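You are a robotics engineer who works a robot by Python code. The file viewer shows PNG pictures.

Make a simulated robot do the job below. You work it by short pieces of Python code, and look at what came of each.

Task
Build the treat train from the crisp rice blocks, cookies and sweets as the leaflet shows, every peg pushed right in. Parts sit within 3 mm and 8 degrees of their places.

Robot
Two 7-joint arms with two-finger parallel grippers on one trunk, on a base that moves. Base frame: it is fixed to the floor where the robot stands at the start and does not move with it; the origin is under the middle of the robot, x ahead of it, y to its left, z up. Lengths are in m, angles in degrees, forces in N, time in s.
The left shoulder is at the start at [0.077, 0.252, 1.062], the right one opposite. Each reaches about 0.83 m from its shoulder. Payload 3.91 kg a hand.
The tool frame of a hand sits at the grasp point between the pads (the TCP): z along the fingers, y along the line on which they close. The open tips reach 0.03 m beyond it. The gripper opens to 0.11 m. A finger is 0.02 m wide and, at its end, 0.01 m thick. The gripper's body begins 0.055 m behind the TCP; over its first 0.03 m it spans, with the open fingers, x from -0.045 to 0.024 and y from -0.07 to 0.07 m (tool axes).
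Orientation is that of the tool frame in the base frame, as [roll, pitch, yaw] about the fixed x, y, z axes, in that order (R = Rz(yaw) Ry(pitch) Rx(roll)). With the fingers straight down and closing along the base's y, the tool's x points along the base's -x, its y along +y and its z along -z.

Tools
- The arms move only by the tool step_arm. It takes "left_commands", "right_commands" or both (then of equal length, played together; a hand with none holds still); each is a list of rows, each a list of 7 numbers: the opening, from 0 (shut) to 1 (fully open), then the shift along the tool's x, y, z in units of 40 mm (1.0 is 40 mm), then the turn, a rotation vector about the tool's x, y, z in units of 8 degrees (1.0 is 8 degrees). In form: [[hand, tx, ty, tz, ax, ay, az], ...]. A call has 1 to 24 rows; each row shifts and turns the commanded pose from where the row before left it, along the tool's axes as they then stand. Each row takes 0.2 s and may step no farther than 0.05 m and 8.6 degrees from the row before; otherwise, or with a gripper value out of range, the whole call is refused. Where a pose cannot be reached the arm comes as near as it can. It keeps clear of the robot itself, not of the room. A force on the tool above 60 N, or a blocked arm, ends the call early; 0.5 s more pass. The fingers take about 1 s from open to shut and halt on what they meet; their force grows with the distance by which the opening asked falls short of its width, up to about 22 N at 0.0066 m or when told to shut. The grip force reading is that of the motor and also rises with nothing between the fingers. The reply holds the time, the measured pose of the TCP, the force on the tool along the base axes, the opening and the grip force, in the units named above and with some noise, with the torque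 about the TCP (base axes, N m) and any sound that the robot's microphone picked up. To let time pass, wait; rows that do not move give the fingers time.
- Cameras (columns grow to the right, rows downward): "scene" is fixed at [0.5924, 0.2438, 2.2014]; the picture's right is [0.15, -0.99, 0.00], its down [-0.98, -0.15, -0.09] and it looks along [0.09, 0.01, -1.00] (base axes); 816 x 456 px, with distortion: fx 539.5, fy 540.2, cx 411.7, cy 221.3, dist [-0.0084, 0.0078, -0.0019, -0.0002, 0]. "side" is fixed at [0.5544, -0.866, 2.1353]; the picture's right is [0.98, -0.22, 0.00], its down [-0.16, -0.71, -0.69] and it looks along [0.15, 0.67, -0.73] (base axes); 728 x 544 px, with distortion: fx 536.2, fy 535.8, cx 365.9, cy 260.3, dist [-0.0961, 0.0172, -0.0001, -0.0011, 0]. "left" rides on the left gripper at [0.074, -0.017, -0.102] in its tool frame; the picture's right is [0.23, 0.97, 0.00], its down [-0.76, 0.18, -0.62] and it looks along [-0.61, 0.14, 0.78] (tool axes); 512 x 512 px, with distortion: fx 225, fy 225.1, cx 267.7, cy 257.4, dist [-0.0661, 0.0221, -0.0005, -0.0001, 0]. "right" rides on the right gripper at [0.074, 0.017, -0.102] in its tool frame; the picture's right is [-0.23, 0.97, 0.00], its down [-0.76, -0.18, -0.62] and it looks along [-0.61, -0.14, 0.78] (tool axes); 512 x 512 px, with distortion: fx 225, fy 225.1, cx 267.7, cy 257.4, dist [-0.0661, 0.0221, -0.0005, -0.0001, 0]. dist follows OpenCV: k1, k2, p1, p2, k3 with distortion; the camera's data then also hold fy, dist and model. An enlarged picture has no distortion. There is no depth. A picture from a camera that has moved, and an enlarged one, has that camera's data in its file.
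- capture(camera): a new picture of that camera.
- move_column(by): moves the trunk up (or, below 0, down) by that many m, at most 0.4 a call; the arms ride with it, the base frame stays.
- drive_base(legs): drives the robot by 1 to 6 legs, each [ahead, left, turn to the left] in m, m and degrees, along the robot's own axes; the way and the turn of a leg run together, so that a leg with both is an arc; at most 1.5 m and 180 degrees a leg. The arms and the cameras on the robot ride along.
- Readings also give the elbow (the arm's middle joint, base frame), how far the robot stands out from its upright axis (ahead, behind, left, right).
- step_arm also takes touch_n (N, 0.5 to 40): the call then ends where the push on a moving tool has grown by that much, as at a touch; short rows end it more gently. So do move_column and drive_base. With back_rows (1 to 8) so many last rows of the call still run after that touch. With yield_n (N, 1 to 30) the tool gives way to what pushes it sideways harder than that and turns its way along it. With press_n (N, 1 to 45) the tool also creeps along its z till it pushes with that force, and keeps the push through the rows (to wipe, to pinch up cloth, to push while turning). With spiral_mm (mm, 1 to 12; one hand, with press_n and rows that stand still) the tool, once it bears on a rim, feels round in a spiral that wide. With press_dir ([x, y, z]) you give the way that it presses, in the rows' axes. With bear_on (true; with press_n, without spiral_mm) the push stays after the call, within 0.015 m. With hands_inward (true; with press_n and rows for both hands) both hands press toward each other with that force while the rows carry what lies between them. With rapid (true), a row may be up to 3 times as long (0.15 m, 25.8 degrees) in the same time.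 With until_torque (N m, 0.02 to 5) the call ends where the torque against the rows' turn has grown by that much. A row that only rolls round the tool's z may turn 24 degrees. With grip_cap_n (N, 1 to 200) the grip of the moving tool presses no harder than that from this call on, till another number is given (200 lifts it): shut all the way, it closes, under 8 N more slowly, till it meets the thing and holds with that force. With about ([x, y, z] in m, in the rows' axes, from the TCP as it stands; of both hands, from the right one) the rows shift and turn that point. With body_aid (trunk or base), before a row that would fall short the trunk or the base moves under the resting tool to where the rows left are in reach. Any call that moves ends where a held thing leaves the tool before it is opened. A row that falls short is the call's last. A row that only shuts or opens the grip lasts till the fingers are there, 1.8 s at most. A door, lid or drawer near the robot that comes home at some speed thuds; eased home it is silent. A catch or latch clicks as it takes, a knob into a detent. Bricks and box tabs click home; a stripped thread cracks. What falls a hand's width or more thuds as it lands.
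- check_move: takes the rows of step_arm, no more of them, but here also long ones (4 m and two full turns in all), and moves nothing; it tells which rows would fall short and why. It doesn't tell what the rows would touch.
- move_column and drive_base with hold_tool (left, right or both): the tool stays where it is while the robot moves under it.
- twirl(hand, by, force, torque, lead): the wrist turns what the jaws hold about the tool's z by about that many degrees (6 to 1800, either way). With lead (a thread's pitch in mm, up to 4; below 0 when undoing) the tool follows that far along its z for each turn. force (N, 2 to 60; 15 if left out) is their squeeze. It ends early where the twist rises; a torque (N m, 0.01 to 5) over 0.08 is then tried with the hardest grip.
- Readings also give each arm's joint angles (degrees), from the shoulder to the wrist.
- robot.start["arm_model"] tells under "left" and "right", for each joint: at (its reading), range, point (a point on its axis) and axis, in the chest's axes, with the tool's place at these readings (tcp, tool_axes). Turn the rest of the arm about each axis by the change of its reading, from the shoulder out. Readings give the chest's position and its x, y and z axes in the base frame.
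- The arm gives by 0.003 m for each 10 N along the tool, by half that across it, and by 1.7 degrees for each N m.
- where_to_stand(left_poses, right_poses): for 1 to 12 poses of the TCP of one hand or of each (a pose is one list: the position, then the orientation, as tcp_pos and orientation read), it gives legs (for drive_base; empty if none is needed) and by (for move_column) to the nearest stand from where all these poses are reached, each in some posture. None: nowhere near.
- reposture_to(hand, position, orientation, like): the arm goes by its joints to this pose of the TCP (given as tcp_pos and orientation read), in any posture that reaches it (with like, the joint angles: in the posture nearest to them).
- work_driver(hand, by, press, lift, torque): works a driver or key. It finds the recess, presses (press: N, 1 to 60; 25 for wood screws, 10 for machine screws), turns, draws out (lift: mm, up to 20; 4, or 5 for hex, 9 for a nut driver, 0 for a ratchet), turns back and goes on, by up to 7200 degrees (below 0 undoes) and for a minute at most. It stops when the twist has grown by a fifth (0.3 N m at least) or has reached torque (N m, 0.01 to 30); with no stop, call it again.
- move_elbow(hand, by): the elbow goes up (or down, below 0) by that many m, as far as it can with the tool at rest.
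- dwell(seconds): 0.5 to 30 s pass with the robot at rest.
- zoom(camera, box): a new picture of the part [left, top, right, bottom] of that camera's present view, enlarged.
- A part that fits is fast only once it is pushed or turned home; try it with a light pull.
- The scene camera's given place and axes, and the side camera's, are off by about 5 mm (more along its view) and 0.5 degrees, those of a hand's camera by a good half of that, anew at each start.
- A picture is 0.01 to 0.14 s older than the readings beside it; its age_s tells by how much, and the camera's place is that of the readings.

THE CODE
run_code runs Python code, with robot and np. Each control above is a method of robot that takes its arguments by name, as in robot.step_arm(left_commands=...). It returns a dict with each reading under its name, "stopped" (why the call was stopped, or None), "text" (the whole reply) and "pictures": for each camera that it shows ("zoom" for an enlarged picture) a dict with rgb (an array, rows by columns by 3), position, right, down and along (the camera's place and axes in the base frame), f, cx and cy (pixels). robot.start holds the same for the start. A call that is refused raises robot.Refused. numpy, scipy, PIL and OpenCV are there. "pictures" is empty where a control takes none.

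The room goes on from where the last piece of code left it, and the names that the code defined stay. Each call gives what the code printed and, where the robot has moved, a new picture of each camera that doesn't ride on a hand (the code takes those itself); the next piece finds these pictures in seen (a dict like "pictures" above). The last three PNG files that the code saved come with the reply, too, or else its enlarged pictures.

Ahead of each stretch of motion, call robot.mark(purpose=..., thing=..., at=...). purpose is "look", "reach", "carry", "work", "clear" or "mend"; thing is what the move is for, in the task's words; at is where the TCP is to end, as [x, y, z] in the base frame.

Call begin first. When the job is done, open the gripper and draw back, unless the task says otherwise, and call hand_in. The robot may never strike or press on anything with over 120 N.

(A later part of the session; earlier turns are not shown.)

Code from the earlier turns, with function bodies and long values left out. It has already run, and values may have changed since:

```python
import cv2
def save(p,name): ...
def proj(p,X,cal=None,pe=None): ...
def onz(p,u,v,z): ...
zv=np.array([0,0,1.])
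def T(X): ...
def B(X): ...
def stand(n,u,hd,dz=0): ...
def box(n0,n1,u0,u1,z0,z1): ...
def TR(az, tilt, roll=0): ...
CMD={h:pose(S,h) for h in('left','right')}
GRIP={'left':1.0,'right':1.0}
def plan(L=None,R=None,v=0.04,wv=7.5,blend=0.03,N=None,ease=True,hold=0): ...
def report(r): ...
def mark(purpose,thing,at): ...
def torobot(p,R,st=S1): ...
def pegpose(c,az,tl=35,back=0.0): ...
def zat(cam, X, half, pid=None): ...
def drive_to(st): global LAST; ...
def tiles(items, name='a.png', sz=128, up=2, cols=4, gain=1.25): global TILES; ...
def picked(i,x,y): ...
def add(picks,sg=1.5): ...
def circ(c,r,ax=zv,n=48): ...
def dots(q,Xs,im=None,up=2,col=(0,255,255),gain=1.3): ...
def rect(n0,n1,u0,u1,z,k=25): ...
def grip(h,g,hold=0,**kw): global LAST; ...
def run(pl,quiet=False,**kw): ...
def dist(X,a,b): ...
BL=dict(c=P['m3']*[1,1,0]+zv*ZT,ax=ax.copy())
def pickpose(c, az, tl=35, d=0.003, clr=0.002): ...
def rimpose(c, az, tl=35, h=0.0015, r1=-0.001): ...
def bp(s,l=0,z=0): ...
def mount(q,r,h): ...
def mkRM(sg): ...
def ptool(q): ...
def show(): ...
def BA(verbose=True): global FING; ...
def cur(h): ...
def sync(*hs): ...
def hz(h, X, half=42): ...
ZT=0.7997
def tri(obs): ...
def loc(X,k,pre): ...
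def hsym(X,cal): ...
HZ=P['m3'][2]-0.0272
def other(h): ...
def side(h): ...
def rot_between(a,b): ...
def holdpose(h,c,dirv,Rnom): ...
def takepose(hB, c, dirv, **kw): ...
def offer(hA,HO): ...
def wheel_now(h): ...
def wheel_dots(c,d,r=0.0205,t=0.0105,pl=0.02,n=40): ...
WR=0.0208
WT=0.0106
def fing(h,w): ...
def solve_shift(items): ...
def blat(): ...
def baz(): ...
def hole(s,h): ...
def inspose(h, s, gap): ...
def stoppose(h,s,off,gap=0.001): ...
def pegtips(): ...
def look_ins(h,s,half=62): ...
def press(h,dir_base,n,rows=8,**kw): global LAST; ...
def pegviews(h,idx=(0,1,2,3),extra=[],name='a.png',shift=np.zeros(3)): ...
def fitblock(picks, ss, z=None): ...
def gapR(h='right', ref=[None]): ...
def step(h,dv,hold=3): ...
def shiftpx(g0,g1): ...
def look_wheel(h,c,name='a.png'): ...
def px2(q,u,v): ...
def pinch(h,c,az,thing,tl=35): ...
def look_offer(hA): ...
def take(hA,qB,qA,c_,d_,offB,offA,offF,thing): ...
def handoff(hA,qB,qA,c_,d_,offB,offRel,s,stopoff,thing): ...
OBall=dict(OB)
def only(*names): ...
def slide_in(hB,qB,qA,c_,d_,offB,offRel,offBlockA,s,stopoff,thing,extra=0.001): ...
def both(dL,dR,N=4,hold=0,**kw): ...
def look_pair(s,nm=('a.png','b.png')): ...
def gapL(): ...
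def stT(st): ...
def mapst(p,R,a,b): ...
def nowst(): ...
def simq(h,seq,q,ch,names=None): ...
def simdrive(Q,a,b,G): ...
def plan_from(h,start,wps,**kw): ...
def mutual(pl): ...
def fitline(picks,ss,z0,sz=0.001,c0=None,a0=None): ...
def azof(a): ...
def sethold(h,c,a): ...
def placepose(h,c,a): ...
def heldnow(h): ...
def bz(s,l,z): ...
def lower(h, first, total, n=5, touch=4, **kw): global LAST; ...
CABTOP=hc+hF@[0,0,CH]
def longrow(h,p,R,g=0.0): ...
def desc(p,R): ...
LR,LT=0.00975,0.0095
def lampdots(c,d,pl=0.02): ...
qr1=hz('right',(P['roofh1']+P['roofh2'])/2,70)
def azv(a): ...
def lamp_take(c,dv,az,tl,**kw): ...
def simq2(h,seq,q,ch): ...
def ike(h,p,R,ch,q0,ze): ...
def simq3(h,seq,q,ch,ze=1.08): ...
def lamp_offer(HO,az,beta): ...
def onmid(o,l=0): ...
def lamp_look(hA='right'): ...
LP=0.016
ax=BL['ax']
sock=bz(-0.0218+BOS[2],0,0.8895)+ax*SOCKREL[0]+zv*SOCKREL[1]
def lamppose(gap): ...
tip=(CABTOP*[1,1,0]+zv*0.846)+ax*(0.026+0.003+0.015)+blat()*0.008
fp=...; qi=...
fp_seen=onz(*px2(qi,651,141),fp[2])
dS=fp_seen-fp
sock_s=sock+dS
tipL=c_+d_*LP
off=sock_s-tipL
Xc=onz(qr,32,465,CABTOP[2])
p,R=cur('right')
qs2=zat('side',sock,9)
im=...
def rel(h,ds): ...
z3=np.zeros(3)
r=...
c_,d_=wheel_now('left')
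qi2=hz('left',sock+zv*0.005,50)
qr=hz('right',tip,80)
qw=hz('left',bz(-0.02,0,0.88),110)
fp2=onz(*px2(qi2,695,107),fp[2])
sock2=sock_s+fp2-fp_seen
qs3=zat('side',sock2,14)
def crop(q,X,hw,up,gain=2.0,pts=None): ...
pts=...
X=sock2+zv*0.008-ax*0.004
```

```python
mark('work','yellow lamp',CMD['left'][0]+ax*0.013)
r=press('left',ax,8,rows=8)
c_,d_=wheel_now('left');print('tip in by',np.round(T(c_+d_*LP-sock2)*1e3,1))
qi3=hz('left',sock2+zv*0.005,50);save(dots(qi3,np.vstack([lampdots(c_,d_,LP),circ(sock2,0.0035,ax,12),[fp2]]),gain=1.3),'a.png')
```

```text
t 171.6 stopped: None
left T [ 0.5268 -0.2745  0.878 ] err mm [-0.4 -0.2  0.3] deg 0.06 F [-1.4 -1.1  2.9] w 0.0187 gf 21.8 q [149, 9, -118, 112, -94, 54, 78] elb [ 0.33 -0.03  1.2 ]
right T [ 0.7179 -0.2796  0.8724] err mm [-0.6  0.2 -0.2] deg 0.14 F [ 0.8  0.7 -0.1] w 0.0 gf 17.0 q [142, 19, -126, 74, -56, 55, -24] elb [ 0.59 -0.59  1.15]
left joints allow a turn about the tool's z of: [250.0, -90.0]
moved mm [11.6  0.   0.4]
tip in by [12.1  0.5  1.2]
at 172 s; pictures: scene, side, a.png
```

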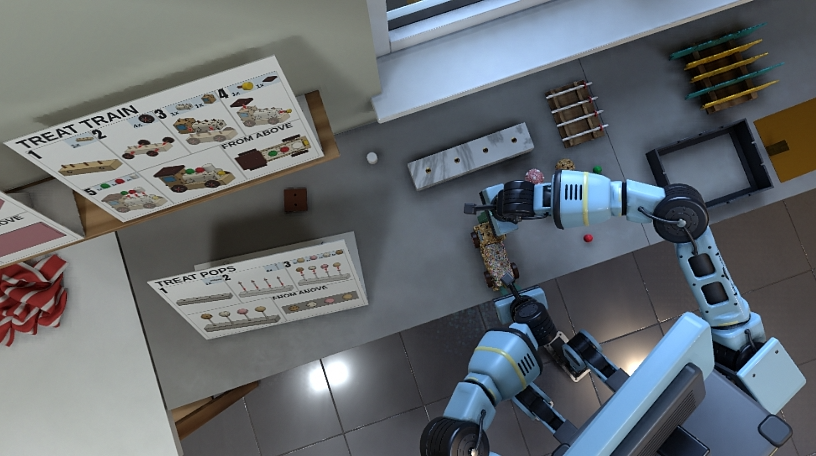

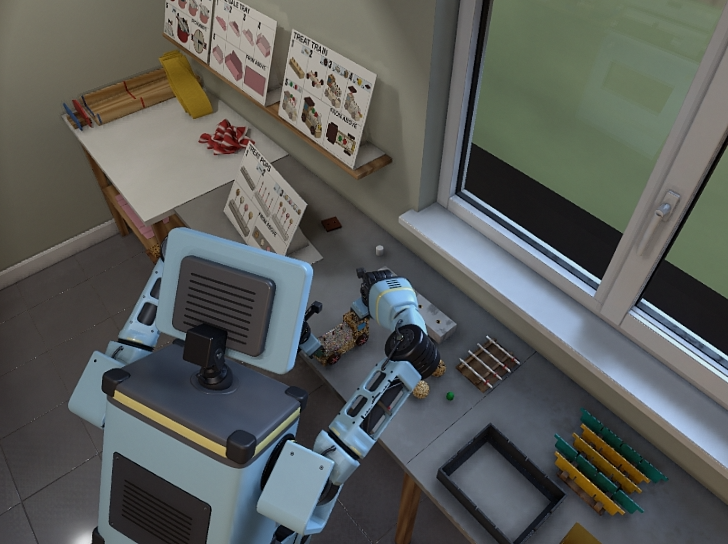

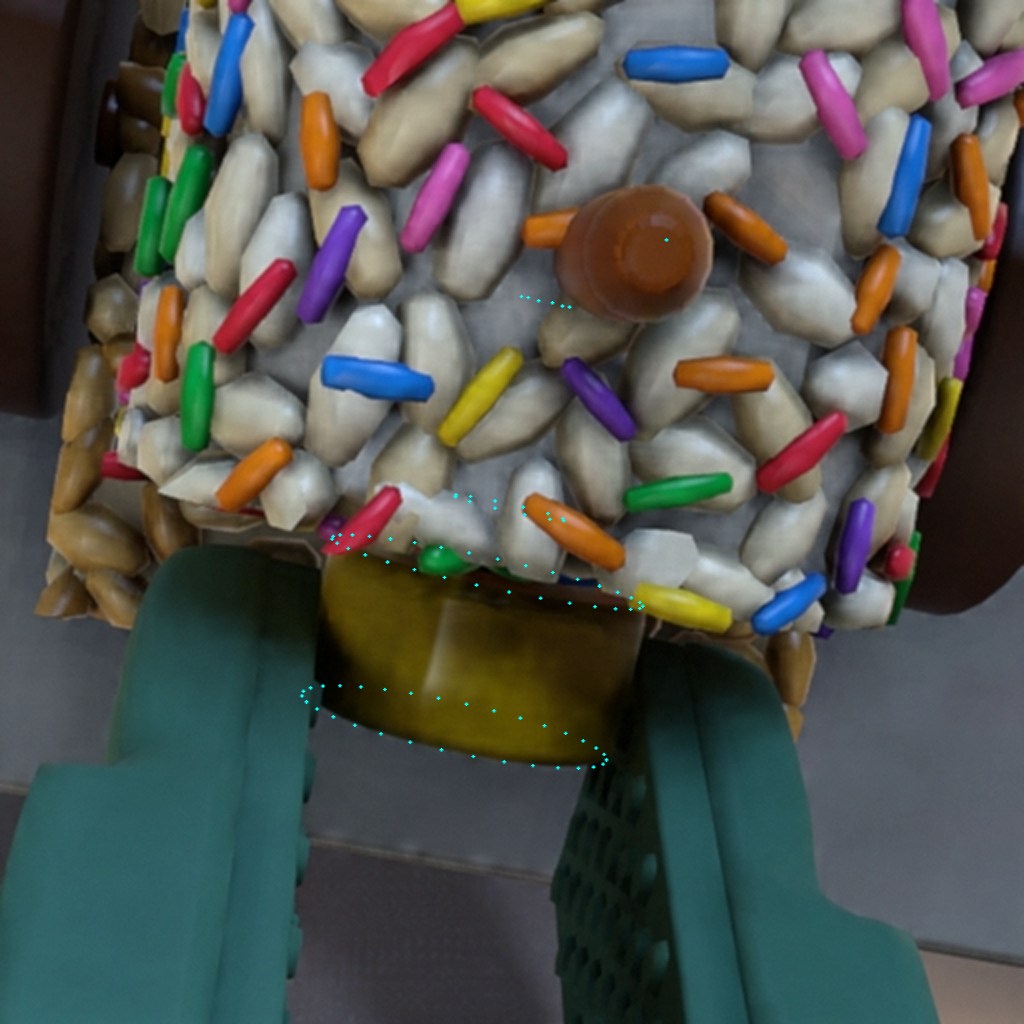

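```python
mark('work','yellow lamp',CMD['left'][0]+ax*0.003)
r=press('left',ax,10,rows=7)
c_,d_=wheel_now('left');print('tip in by',np.round(T(c_+d_*LP-sock2)*1e3,1))
qi3=hz('left',sock2+zv*0.005,50);save(dots(qi3,np.vstack([lampdots(c_,d_,LP),circ(sock2,0.0035,ax,12),[fp2]]),gain=1.3),'a.png')
qs3=zat('side',sock2,14);save(crop(qs3,sock2,120,3,2.0),'b.png')
```

```text
t 173.4 stopped: None
left T [ 0.5333 -0.2741  0.8779] err mm [ 0.8 -0.1  0.2] deg 0.10 F [-8.  -0.6  3.9] w 0.0187 gf 21.5 q [148, 9, -118, 110, -93, 54, 76] elb [ 0.33 -0.04  1.2 ]
right T [ 0.7211 -0.2794  0.8751] err mm [2.6 0.4 2.5] deg 0.16 F [ 4.  -0.5  2.1] w 0.0 gf 17.2 q [142, 19, -126, 74, -56, 55, -24] elb [ 0.59 -0.59  1.15]
left joints allow a turn about the tool's z of: [240.0, -100.0]
moved mm [5.4 0.3 0. ]
tip in by [17.3  0.8  0.8]
at 173 s; pictures: scene, side, a.png, b.png
```

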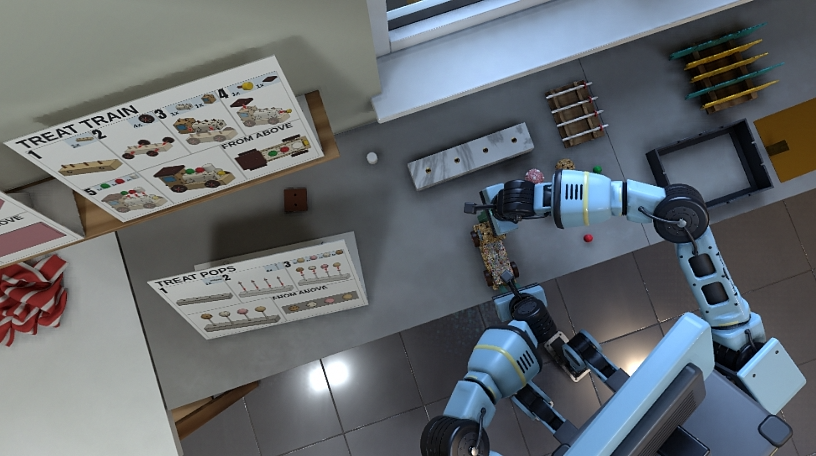

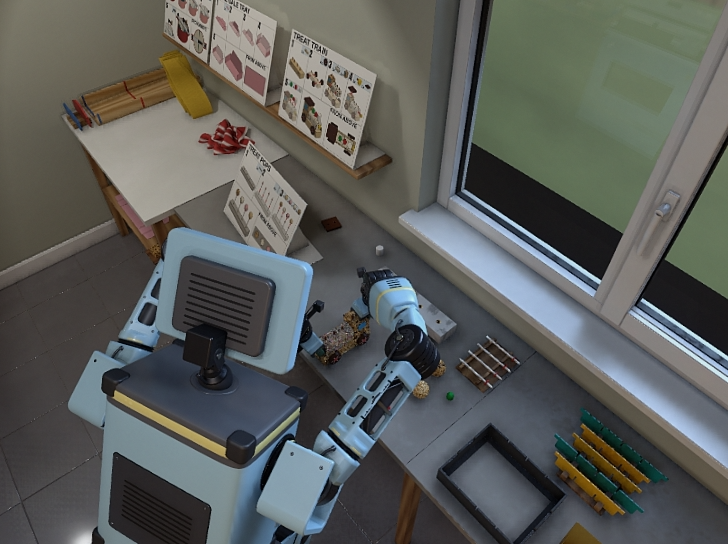

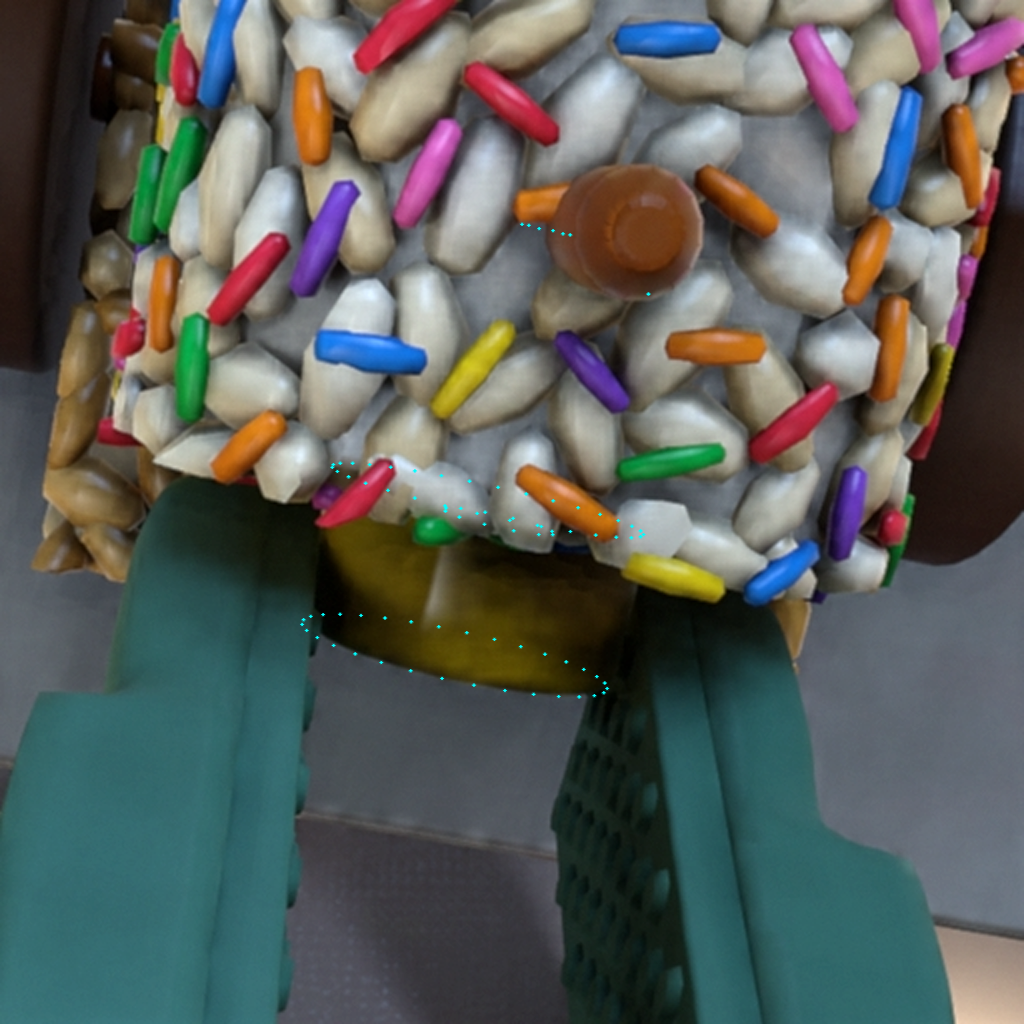

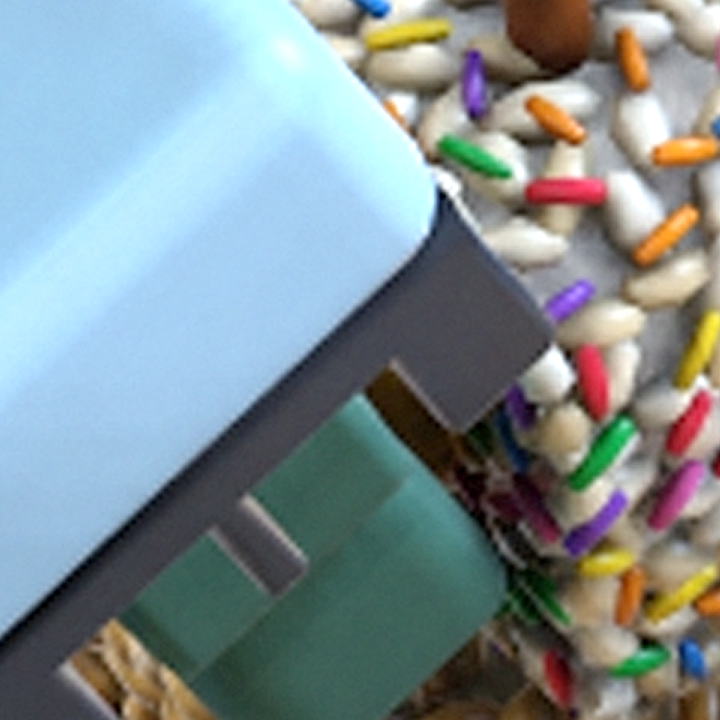

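```python
fp3=onz(*px2(qi3,645,234),fp[2]);print('front peg',T(fp3),'lamp face ahead of it',(fp3-c_)@ax)
h1=onz(*px2(qr1,589,440),0.8095);h2=onz(*px2(qr1,448,572),0.8095);print(T(h1),T(h2),np.linalg.norm(h1-h2))
cs=[onz(*px2(qr1,*u),0.8095) for u in((534,186),(826,535),(510,818),(232,482))];print(np.round([np.linalg.norm(cs[i]-cs[i-1]) for i in range(4)],4),T(np.mean(cs,0)),T((h1+h2)/2))
roofc=(h1+h2)/2;roofa=(cs[0]+cs[1]-cs[2]-cs[3]);roofa/=np.linalg.norm(roofa);print(azof(roofa),azof(h1-h2))
OBall['cab']=box(0.652,0.715,-0.308,-0.247,0.83,0.908);OBall['boiler']=box(0.542,0.655,-0.30,-0.253,0.83,0.891);only()
marsh=B([0.962,-0.061,ZT]);green=B([0.747,-0.609,ZT]);red=B([0.587,-0.523,ZT])
def tipP(c,R,h=0.001):
    # fingers centred on the upright axis through c, lowest corner h above c
    return c+zv*h-R@np.array([0,0,0.03])+zv*0.01*abs((R[:,0])@zv),R
qR0=np.radians([142,19,-126,74,-56,55,-24]);qL0_=np.radians([125,30,-95,110,-80,40,0])
for S3 in((0.22,-0.22,10),(0.25,-0.22,5),(0.24,-0.25,15),(0.2,-0.36,0),(0.22,-0.40,-5)):
    print('==',S3);ch=stand(*S3)
    for nm,h,(p,R) in(('roof','right',tipP(B([0.683,-0.278,0.897]),TR(89,25))),('green','right',tipP(green,TR(0,10))),('red','right',tipP(red,TR(20,0))),('gput','right',tipP(B([0.63,-0.277,0.878]),TR(10,10))),('marshR','right',tipP(marsh,TR(35,40))),('mputR','right',tipP(B([0.57,-0.277,0.878]),TR(45,40))),('marshL','left',tipP(marsh,TR(-20,30))),('mputL','left',tipP(B([0.57,-0.277,0.878]),TR(-45,30)))):
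        print(nm,end='');q0=np.radians([135,40,-110,100,-90,60,40]) if h=='right' else qL0_
        q,e=ike(h,p,R,ch,q0,1.1);simq3(h,[(p,R,0.3)]*2,q,ch,1.1)
```

```text
hand0', 0), 'tray': (0.058, 'hand18', 0), 'green': (0.001, 'hand1', 0)}
red  right 2 err 0.0055 step [0, 0, 0, 0, 0, 0, 0] min q6 78.0 margin [3, 66, 0, 0, 68, 37, 127] end [167, 81, -147, 144, -96, 78, 45] elb [ 0.44 -0.78  1.09] {'balls': (0.049, 'hand19', 1), 'red': (-0.001, 'hand0', 0)}
gput  right 2 err 0.0000 step [0, 0, 0, 0, 0, 0, 0] min q6 90.0 margin [40, 54, 58, 10, 72, 25, 74] end [130, 31, -89, 134, -92, 90, 98] elb [ 0.66 -0.59  1.1 ] {'train': (0.032, 'hand1', 1), 'boiler': (-0.009, 'hand1', 1), 'cab': (0.011, 'hand1', 1)}
marshR  right 2 err 0.0000 step [3, 2, 6, 0, 7, 3, 1] min q6 29.0 margin [38, 14, 16, 51, 63, 76, 131] end [132, -9, -131, 53, -82, 29, 41] elb [ 0.67 -0.36  1.09] {'table': (0.046, 'hand8', 0), 'sill': (0.023, 'hand26', 1), 'bar': (0.006, 'hand16', 1), 'marsh': (-0.005, 'hand0', 1)}
mputR  right 2 err 0.0824 step [0, 0, 0, 0, 0, 0, 0] min q6 70.0 margin [35, 60, 51, 0, 59, 45, 102] end [135, 37, -96, 144, -105, 70, 70] elb [ 0.64 -0.62  1.12] {'train': (0.036, 'hand1', 0), 'boiler': (-0.005, 'hand1', 0), 'cab': (0.016, 'hand1', 1)}
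marshL  left 2 err 0.0000 step [0, 0, 0, 0, 0, 0, 0] min q6 41.0 margin [38, 41, 27, 67, 76, 72, 142] end [132, 18, -120, 69, -86, 41, 30] elb [0.62 0.14 1.1 ] {'table': (0.059, 'hand18', 1), 'sill': (0.039, 'hand26', 1), 'pops': (-0.042, 'fore35', 0), 'popsback': (-0.001, 'fore34', 0), 'bar': (0.048, 'hand18', 1), 'marsh': (-0.005, 'hand1', 0)}
mputL  left 2 err 0.0000 step [0, 0, 0, 0, 0, 0, 0] min q6 80.0 margin [41, 29, 56, 9, 48, 35, 90] end [129, 6, -91, 135, -116, 80, 82] elb [0.64 0.07 1.1 ] {'pops': (0.058, 'elbow32', 1), 'train': (0.034, 'hand0', 1), 'boiler': (-0.007, 'hand0', 1)}
== (0.24, -0.25, 15)
roof  right 2 err 0.0000 step [0, 0, 0, 0, 0, 0, 0] min q6 65.0 margin [36, 80, 52, 13, 82, 50, 171] end [134, 57, -95, 131, -82, 65, -1] elb [ 0.64 -0.68  1.1 ] {'train': (0.052, 'hand0', 0), 'boiler': (0.012, 'hand0', 0), 'cab': (-0.006, 'hand0', 0)}
green  right 2 err 0.0000 step [11, 2, 10, 0, 1, 2, 0] min q6 68.0 margin [65, 48, 65, 21, 63, 41, 126] end [57, 99, -38, 123, -98, 68, 46] elb [ 0.47 -0.79  1.1 ] {'balls': (0.003, 'hand0', 0), 'tray': (0.058, 'hand18', 0), 'green': (0.001, 'hand1', 0)}
red  right 2 err 0.0285 step [0, 0, 0, 0, 0, 0, 0] min q6 86.0 margin [30, 52, 29, 0, 70, 29, 128] end [140, 95, -118, 144, -94, 86, 44] elb [ 0.47 -0.8   1.05] {'balls': (0.031, 'hand19', 0), 'red': (-0.004, 'hand0', 1)}
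gput  right 2 err 0.0000 step [0, 0, 0, 0, 0, 0, 0] min q6 91.0 margin [40, 61, 57, 6, 72, 24, 67] end [130, 38, -90, 138, -92, 91, 105] elb [ 0.7  -0.57  1.1 ] {'train': (0.032, 'hand1', 1), 'boiler': (-0.009, 'hand1', 1), 'cab': (0.011, 'hand1', 1)}
marshR  right 2 err 0.0000 step [0, 0, 0, 0, 0, 0, 0] min q6 32.0 margin [38, 26, 20, 61, 61, 79, 118] end [132, 3, -127, 63, -98, 32, 54] elb [ 0.7  -0.38  1.1 ] {'table': (0.046, 'hand8', 0), 'sill': (0.023, 'hand26', 1), 'bar': (0.006, 'hand16', 1), 'marsh': (-0.005, 'hand0', 1)}
mputR  right 2 err 0.0953 step [0, 0, 0, 0, 0, 0, 0] min q6 80.0 margin [35, 57, 53, 0, 61, 35, 90] end [135, 34, -94, 144, -103, 80, 82] elb [ 0.7  -0.56  1.12] {'train': (0.04, 'hand1', 1), 'boiler': (-0.001, 'hand1', 0), 'cab': (0.019, 'hand1', 1)}
marshL  left 2 err 0.0000 step [4, 3, 14, 0, 17, 5, 4] min q6 38.0 margin [39, 20, 14, 43, 82, 67, 163] end [131, -3, -133, 45, -52, 38, 2] elb [0.58 0.06 1.09] {'table': (0.059, 'hand18', 1), 'sill': (0.039, 'hand26', 1), 'pops': (-0.022, 'fore35', 0), 'popsback': (0.008, 'fore35', 0), 'bar': (0.048, 'hand18', 1), 'marsh': (-0.005, 'hand1', 0)}
mputL  left 2 err 0.0000 step [0, 0, 0, 0, 0, 0, 0] min q6 73.0 margin [41, 28, 55, 13, 50, 42, 101] end [129, 5, -92, 131, -114, 73, 71] elb [0.57 0.1  1.1 ] {'train': (0.034, 'hand0', 1), 'boiler': (-0.007, 'hand0', 1)}
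== (0.2, -0.36, 0)
roof  right 2 err 0.0000 step [0, 0, 0, 0, 0, 0, 0] min q6 65.0 margin [41, 38, 56, 48, 84, 50, 163] end [129, 15, -91, 96, -80, 65, -9] elb [ 0.6  -0.67  1.1 ] {'train': (0.052, 'hand0', 0), 'boiler': (0.012, 'hand0', 0), 'cab': (-0.006, 'hand0', 0)}
green  right 2 err 0.0000 step [0, 0, 0, 0, 0, 0, 0] min q6 69.0 margin [36, 71, 34, 38, 69, 46, 113] end [134, 48, -113, 106, -95, 69, 59] elb [ 0.52 -0.84  1.1 ] {'balls': (0.004, 'hand2', 1), 'tray': (0.058, 'hand18', 0), 'green': (0.001, 'hand0', 0)}
red  right 2 err 0.0000 step [0, 0, 0, 0, 0, 0, 0] min q6 75.0 margin [37, 66, 37, 14, 72, 40, 106] end [133, 43, -110, 130, -92, 75, 66] elb [ 0.54 -0.82  1.1 ] {'balls': (0.053, 'hand19', 0), 'red': (0.0, 'hand0', 0)}
gput  right 2 err 0.0000 step [0, 0, 0, 0, 0, 0, 0] min q6 89.0 margin [41, 25, 57, 44, 71, 26, 83] end [129, 2, -90, 100, -93, 89, 89] elb [ 0.61 -0.59  1.1 ] {'train': (0.032, 'hand1', 1), 'boiler': (-0.009, 'hand1', 1), 'cab': (0.011, 'hand1', 1)}
marshR  right 2 err 0.0961 step [0, 0, 0, 0, 0, 0, 0] min q6 33.0 margin [59, 0, 57, 27, 46, 82, 145] end [111, -23, -90, 29, -118, 33, 27] elb [ 0.57 -0.45  1.  ] {'table': (0.041, 'hand18', 0), 'bar': (-0.01, 'hand1', 0), 'boiler': (0.035, 'fore35', 0), 'cab': (0.004, 'fore36', 1)}
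mputR  right 2 err 0.0000 step [0, 0, 0, 0, 0, 0, 0] min q6 75.0 margin [41, 35, 50, 10, 35, 40, 86] end [129, 12, -97, 134, -129, 75, 86] elb [ 0.61 -0.65  1.1 ] {'train': (0.034, 'hand1', 0), 'boiler': (-0.007, 'hand1', 0)}
marshL  left 2 err 0.0000 step [1, 1, 3, 0, 3, 1, 1] min q6 38.0 margin [37, 53, 17, 55, 93, 73, 168] end [133, 30, -130, 57, -59, 38, -4] elb [0.57 0.04 1.1 ] {'table': (0.059, 'hand18', 1), 'sill': (0.039, 'hand26', 1), 'pops': (-0.009, 'fore35', 0), 'popsback': (0.024, 'fore35', 0), 'bar': (0.048, 'hand18', 1), 'marsh': (-0.005, 'hand1', 0)}
mputL  left 2 err 0.0166 step [0, 0, 0, 0, 0, 0, 0] min q6 72.0 margin [41, 67, 55, 0, 56, 43, 113] end [129, 44, -92, 144, -108, 72, 59] elb [0.54 0.1  1.09] {'train': (0.034, 'hand0', 1), 'boiler': (-0.007, 'hand0', 1), 'cab': (0.051, 'hand0', 1)}
== (0.22, -0.4, -5)
roof  right 2 err 0.0000 step [0, 0, 0, 0, 0, 0, 0] min q6 65.0 margin [41, 25, 56, 55, 84, 50, 164] end [129, 2, -91, 89, -80, 65, -8] elb [ 0.61 -0.67  1.1 ] {'train': (0.052, 'hand0', 0), 'boiler': (0.012, 'hand0', 0), 'cab': (-0.006, 'hand0', 0)}
green  right 2 err 0.0000 step [0, 0, 0, 0, 0, 0, 0] min q6 70.0 margin [38, 59, 37, 39, 69, 45, 107] end [132, 36, -110, 105, -95, 70, 65] elb [ 0.54 -0.86  1.1 ] {'balls': (0.003, 'hand2', 0), 'tray': (0.058, 'hand18', 0), 'green': (0.001, 'hand0', 0)}
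red  right 2 err 0.0000 step [0, 0, 0, 0, 0, 0, 0] min q6 75.0 margin [39, 52, 40, 17, 73, 40, 101] end [131, 29, -107, 127, -91, 75, 71] elb [ 0.56 -0.82  1.1 ] {'balls': (0.053, 'hand19', 0), 'red': (0.0, 'hand0', 0)}
gput  right 2 err 0.0000 step [0, 0, 0, 0, 0, 0, 0] min q6 88.0 margin [41, 12, 57, 53, 71, 27, 85] end [129, -11, -90, 91, -93, 88, 87] elb [ 0.6  -0.59  1.1 ] {'train': (0.032, 'hand1', 1), 'boiler': (-0.009, 'hand1', 1), 'cab': (0.011, 'hand1', 1)}
marshR  right 2 err 0.1394 step [0, 0, 0, 0, 0, 0, 0] min q6 32.0 margin [61, 0, 57, 38, 38, 83, 137] end [109, -23, -90, 40, -126, 32, 35] elb [ 0.57 -0.53  0.99] {'table': (0.039, 'hand18', 1), 'bar': (-0.017, 'hand1', 1), 'boiler': (0.043, 'fore36', 1), 'cab': (0.01, 'fore36', 0)}
mputR  right 2 err 0.0000 step [0, 0, 0, 0, 0, 0, 0] min q6 75.0 margin [41, 22, 51, 17, 36, 40, 86] end [129, -1, -96, 127, -128, 75, 86] elb [ 0.61 -0.65  1.1 ] {'train': (0.034, 'hand1', 0), 'boiler': (-0.007, 'hand1', 0)}
marshL  left 2 err 0.0000 step [0, 0, 0, 0, 0, 0, 0] min q6 38.0 margin [34, 71, 20, 68, 92, 76, 171] end [136, 48, -127, 70, -72, 38, 1] elb [0.58 0.05 1.1 ] {'table': (0.059, 'hand18', 1), 'sill': (0.039, 'hand26', 1), 'pops': (-0.013, 'fore35', 0), 'popsback': (0.021, 'fore35', 0), 'bar': (0.048, 'hand18', 1), 'marsh': (-0.005, 'hand1', 0)}
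mputL  left 2 err 0.0566 step [0, 0, 0, 0, 0, 0, 0] min q6 74.0 margin [45, 81, 61, 0, 69, 40, 126] end [124, 58, -84, 144, -95, 75, 46] elb [0.54 0.09 1.07] {'train': (0.035, 'hand0', 0), 'boiler': (-0.006, 'hand0', 0), 'cab': (0.025, 'hand0', 1)}
at 173 s; pictures: none, as the robot has not moved
```

```python
mark('clear','yellow lamp',CMD['right'][0]+ax*0.008)
r=robot.step_arm(right_commands=rel('right',[ax*0.003,ax*0.004,ax*0.004]));LAST=r;report(r)
r=grip('left',0.3);sync()
qw=hz('left',bz(-0.035,0,0.86),110);qf=hz('left',fp3+ax*0.015,75)
qt=zat('scene',bz(0.005,0,0.85),38);save(qt['rgb'],'c.png')
save(dots(qw,[fp3,fp3+ax*0.031]),'b.png')
tiles([('f',qf,fp3),('m',qf,fp3+ax*0.031)],sz=100,up=3,cols=2)
```

```text
t 174.3 stopped: None
left T [ 0.5353 -0.2749  0.8779] err mm [ 2.8 -1.   0.2] deg 0.42 F [-1.1  1.3  2.8] w 0.0187 gf 21.9 q [148, 9, -118, 110, -93, 54, 77] elb [ 0.33 -0.04  1.2 ]
right T [ 0.7299 -0.2785  0.8736] err mm [11.3  1.2  1. ] deg 0.23 F [ 0.1  0.5 -0.6] w 0.0 gf 17.3 q [141, 18, -125, 71, -55, 56, -26] elb [ 0.59 -0.59  1.15]
right joints allow a turn about the tool's z of: [210.0, -150.0]
t 174.9 stopped: None
left T [ 0.5354 -0.2743  0.8761] err mm [ 2.9 -0.3 -1.6] deg 0.42 F [-0.2 -0.6 -0.1] w 0.0336 gf 0.2 q [148, 8, -118, 110, -94, 54, 77] elb [ 0.33 -0.04  1.2 ]
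right T [ 0.73   -0.2785  0.8734] err mm [11.5  1.3  0.8] deg 0.08 F [-0.8  1.  -0.2] w 0.0 gf 16.8 q [141, 18, -125, 71, -55, 56, -26] elb [ 0.59 -0.59  1.15]
left joints allow a turn about the tool's z of: [240.0, -100.0]
at 175 s; pictures: scene, side, c.png, b.png, a.png
```

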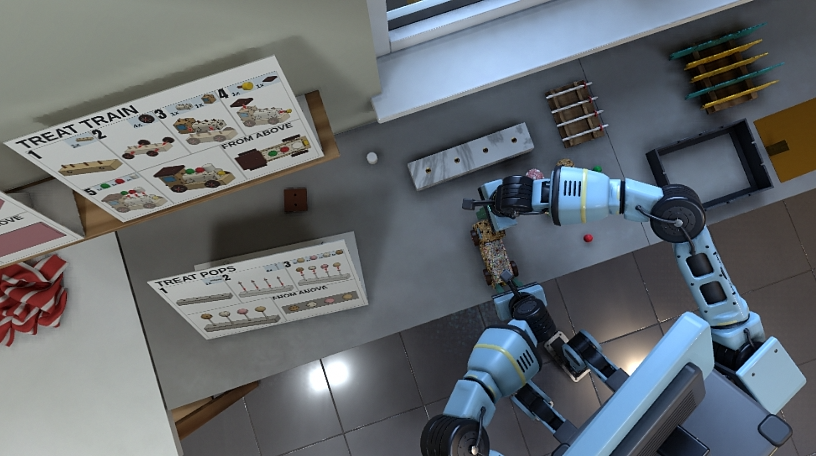

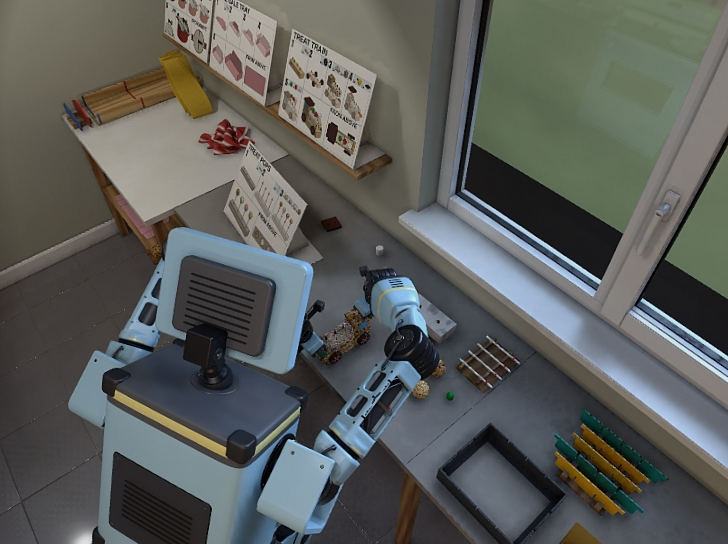

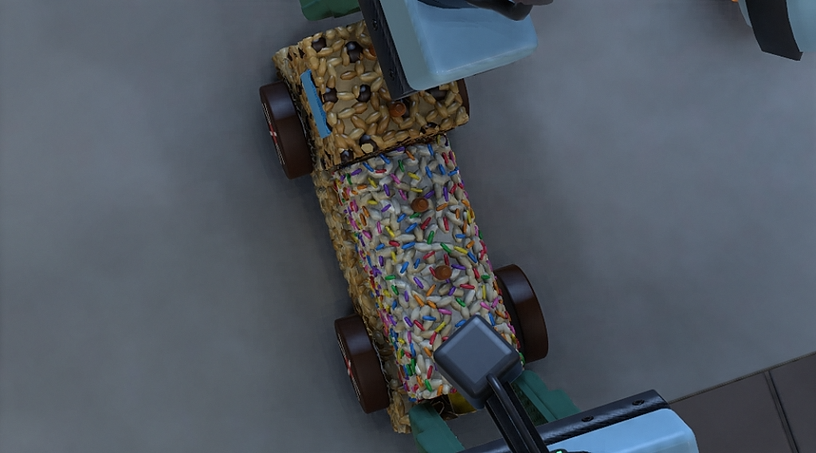

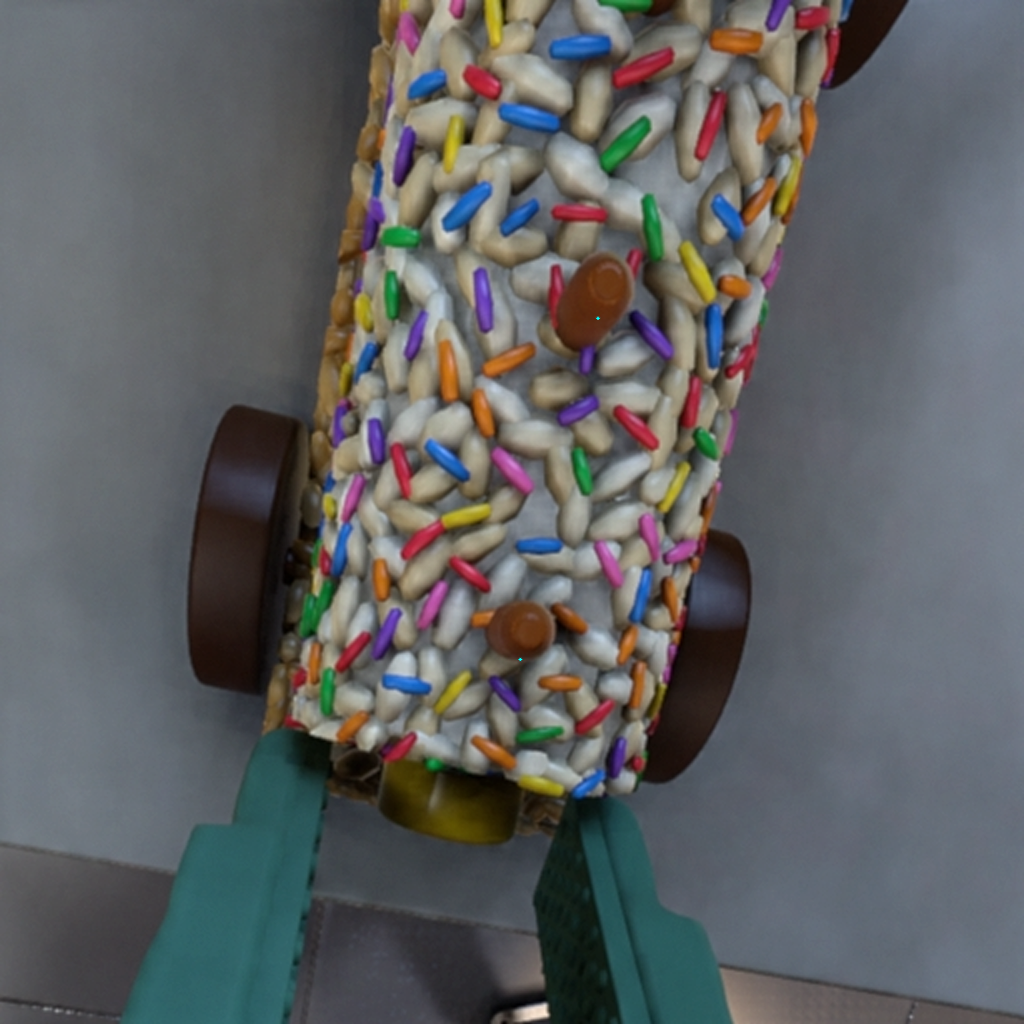

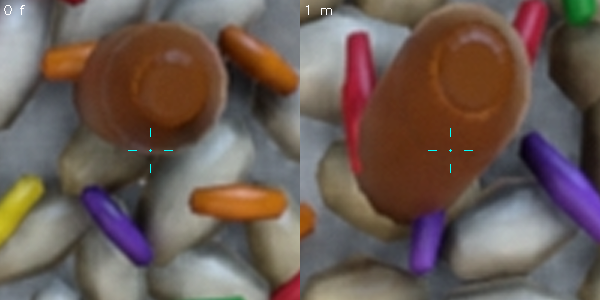

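```python
Xf=onz(*picked(0,172,90),0.8895);Xm=onz(*picked(1,475,68),0.8895);print(T(Xf),T(Xm),azof(Xm-Xf),np.linalg.norm(Xm-Xf))
for nm,u in(('g',(420,204)),('m',(443,272))): print(nm,T(onz(qt,*u,0.8895)))
print('cab front peg',T(onz(qt,399,110,0.906)))
qrr=hz('right',CABTOP+ax*0.009,60);save(dots(qrr,[CABTOP+ax*(0.009+0.013),CABTOP+ax*(0.009-0.013)],gain=1.6),'b.png')
def settrain(Xf,a):
    BL['ax']=a/np.linalg.norm(a);BL['c']=(Xf+BL['ax']*0.0558)*[1,1,0]+zv*ZT
a=(Xm-Xf)*[1,1,0];settrain(Xf,a)
def wheelrings(ss=(-0.052,0.052),n=40):
    return np.vstack([circ(bz(s,sg*l,HZ),WR,blat(),n) for s in ss for sg in(1,-1) for l in(0.0286,0.0286+WT)])
qw2=hz('left',bz(-0.052,0,0.83),75)
save(dots(qw2,wheelrings((-0.052,)),gain=1.6),'a.png')
```

```text
[ 0.57314866 -0.27520461  0.8895    ] [ 0.60446387 -0.27557028  0.8895    ] -0.6690176894781298 0.031317345214014504
g [ 0.63323027 -0.27548363  0.8895    ]
m [ 0.60430486 -0.2750664   0.8895    ]
cab front peg [ 0.67160355 -0.27741425  0.906     ]
at 175 s; pictures: b.png, a.png
```

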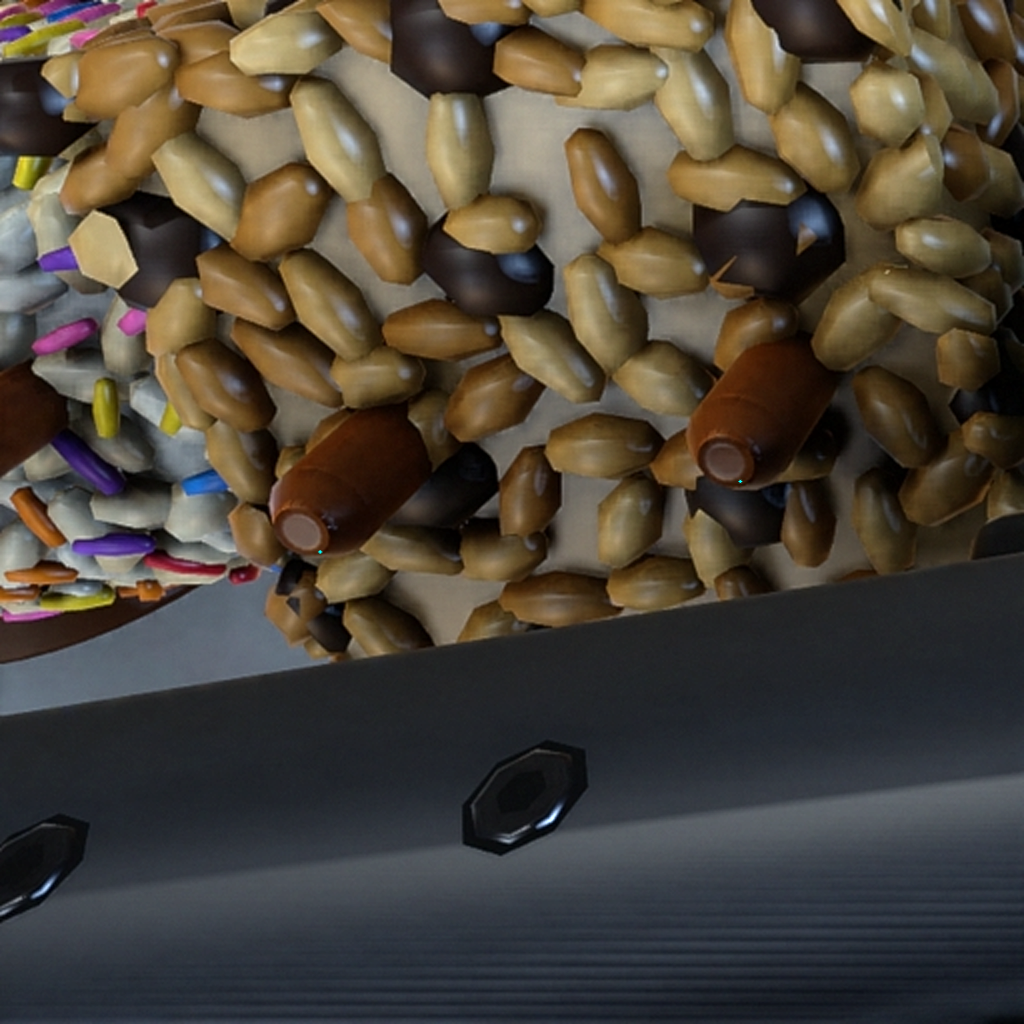

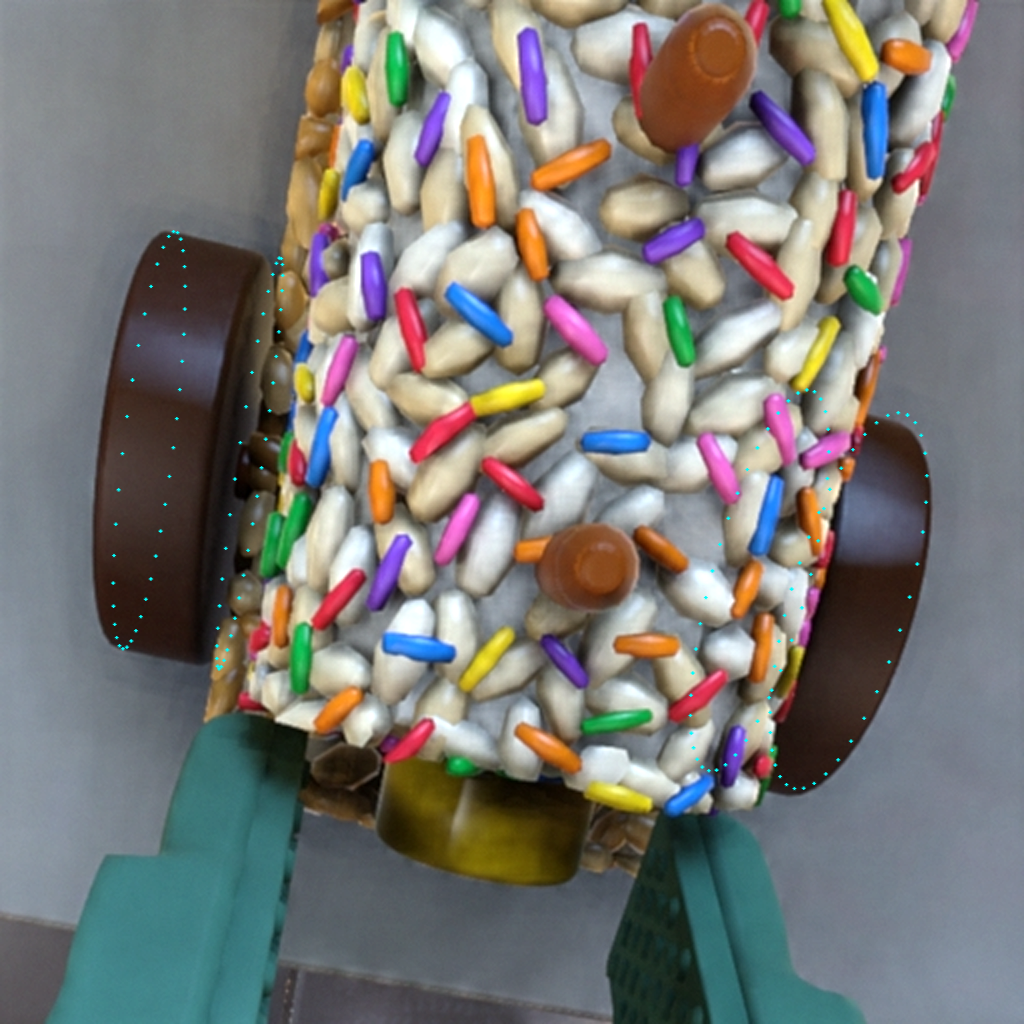

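```python
ax=BL['ax']
Rq=TR(baz(),20);pq=bz(-0.052,0.0006,0.8175)-Rq[:,2]*0.03
sync('left');p0,R0=CMD['left']
pl=plan(L=[(p0-ax*0.003+zv*0.003,R0,0.87),(pq,Rq,0.87)],v=0.02)
print(len(pl['left']),[round(x[2],2) for x in pl['left']]);mutual(pl)
mark('reach','front wheels',pq)
r=grip('left',0.87)
r=run(plan(L=[(pq,Rq,0.87)],v=0.02,hold=1))
qw2=hz('left',bz(-0.052,0,0.83),105)
save(dots(qw2,wheelrings((-0.052,)),gain=1.6),'a.png')
```

```text
4 [0.76, 0.83, 0.87, 0.87]
  between arms (0.044, 'hand26', 'hand9', 3)
t 175.9 stopped: None
left T [ 0.5353 -0.2743  0.8762] err mm [ 0.2  0.1 -0.1] deg 0.07 F [ 1.2 -0.1  0.4] w 0.0955 gf 0.1 q [148, 8, -118, 110, -94, 54, 77] elb [ 0.33 -0.04  1.2 ]
right T [ 0.73   -0.2784  0.8735] err mm [ 0.3  0.5 -0.2] deg 0.14 F [ 0.1 -0.3  0.1] w 0.0 gf 17.0 q [141, 18, -125, 71, -55, 56, -26] elb [ 0.59 -0.59  1.15]
left joints allow a turn about the tool's z of: [240.0, -100.0]
t 177.1 stopped: None
left T [ 0.5653 -0.2752  0.8448] err mm [-1.4 -0.7 -0.9] deg 0.21 F [0.2 0.8 0.2] w 0.0955 gf 0.1 q [143, 5, -120, 102, -95, 53, 74] elb [ 0.35 -0.05  1.17]
right T [ 0.7299 -0.2784  0.8735] err mm [ 0.2  0.6 -0.2] deg 0.14 F [-0.5  0.3 -1.5] w 0.0 gf 17.5 q [141, 18, -125, 71, -55, 56, -26] elb [ 0.59 -0.59  1.15]
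left joints allow a turn about the tool's z of: [240.0, -100.0]
at 177 s; pictures: scene, side, a.png
```

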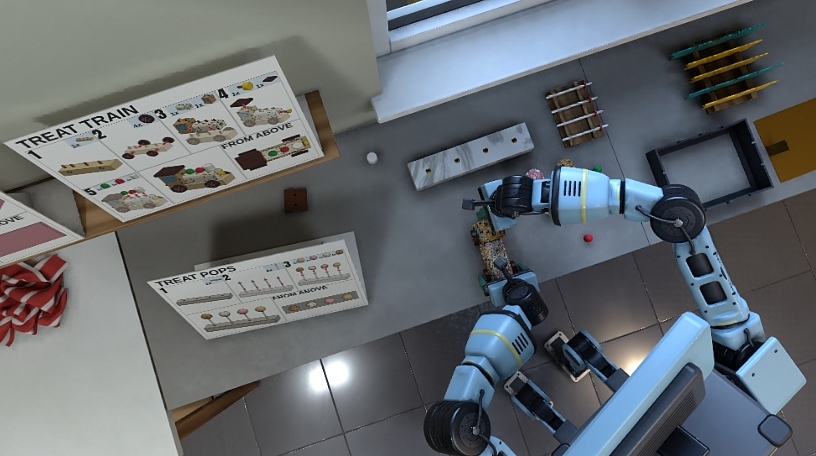

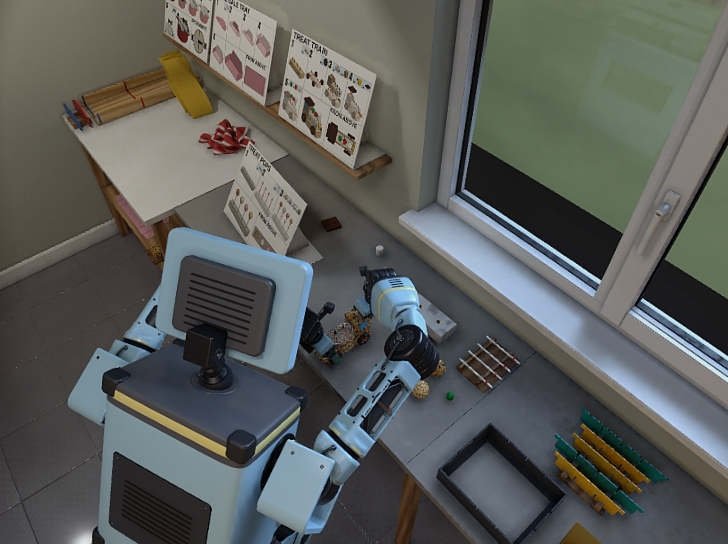

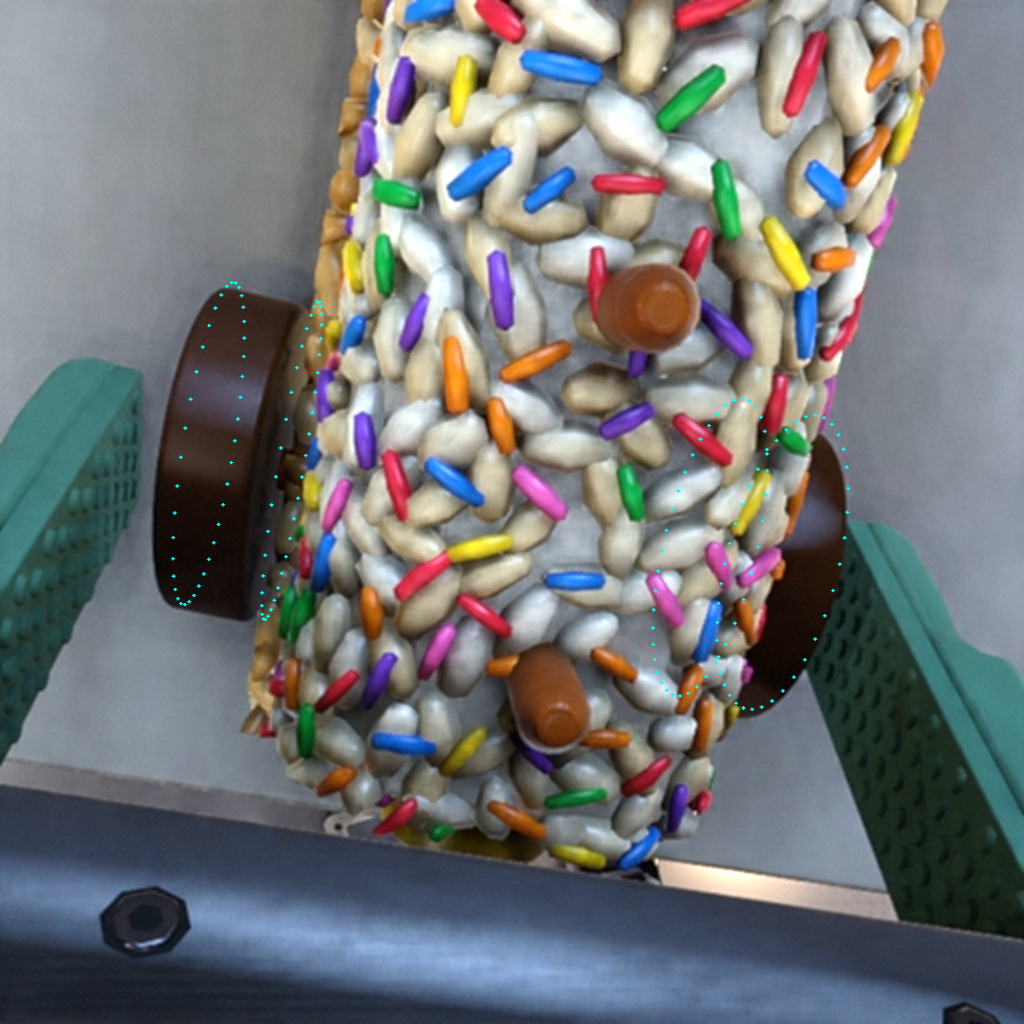

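```python
mark('work','front wheels',pq)
r=grip('left',0.6,hold=2)
qa_=hz('left',bz(-0.052,0,0.83),105);w1=r['left_gripper_width']
mark('clear','front wheels',pq)
r=grip('left',0.85,hold=1)
qb_=hz('left',bz(-0.052,0,0.83),105)
save(dots(qa_,wheelrings((-0.052,)),gain=1.6),'a.png');save(dots(qb_,wheelrings((-0.052,)),gain=1.6),'b.png')
```

```text
t 182.7 stopped: None
left T [ 0.5654 -0.2751  0.845 ] err mm [-1.2 -0.6 -0.7] deg 0.14 F [-0.3 -0.2  0.5] w 0.0767 gf 22.3 q [143, 5, -120, 102, -95, 53, 74] elb [ 0.35 -0.05  1.17]
right T [ 0.73   -0.2784  0.8735] err mm [ 0.3  0.5 -0.2] deg 0.14 F [-0.7 -0.7  0.1] w 0.0 gf 17.1 q [141, 18, -125, 71, -55, 56, -26] elb [ 0.59 -0.59  1.15]
left joints allow a turn about the tool's z of: [240.0, -100.0]
t 185.4 stopped: None
left T [ 0.5654 -0.275   0.845 ] err mm [-1.3 -0.4 -0.7] deg 0.14 F [ 0.1  0.9 -0.3] w 0.094 gf 0.0 q [143, 5, -120, 102, -95, 53, 74] elb [ 0.35 -0.05  1.17]
right T [ 0.73   -0.2784  0.8735] err mm [ 0.3  0.5 -0.2] deg 0.14 F [-0.3  0.8  0.1] w 0.0 gf 17.5 q [141, 18, -125, 71, -55, 56, -26] elb [ 0.59 -0.59  1.15]
left joints allow a turn about the tool's z of: [240.0, -100.0]
at 185 s; pictures: scene, side, a.png, b.png
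```

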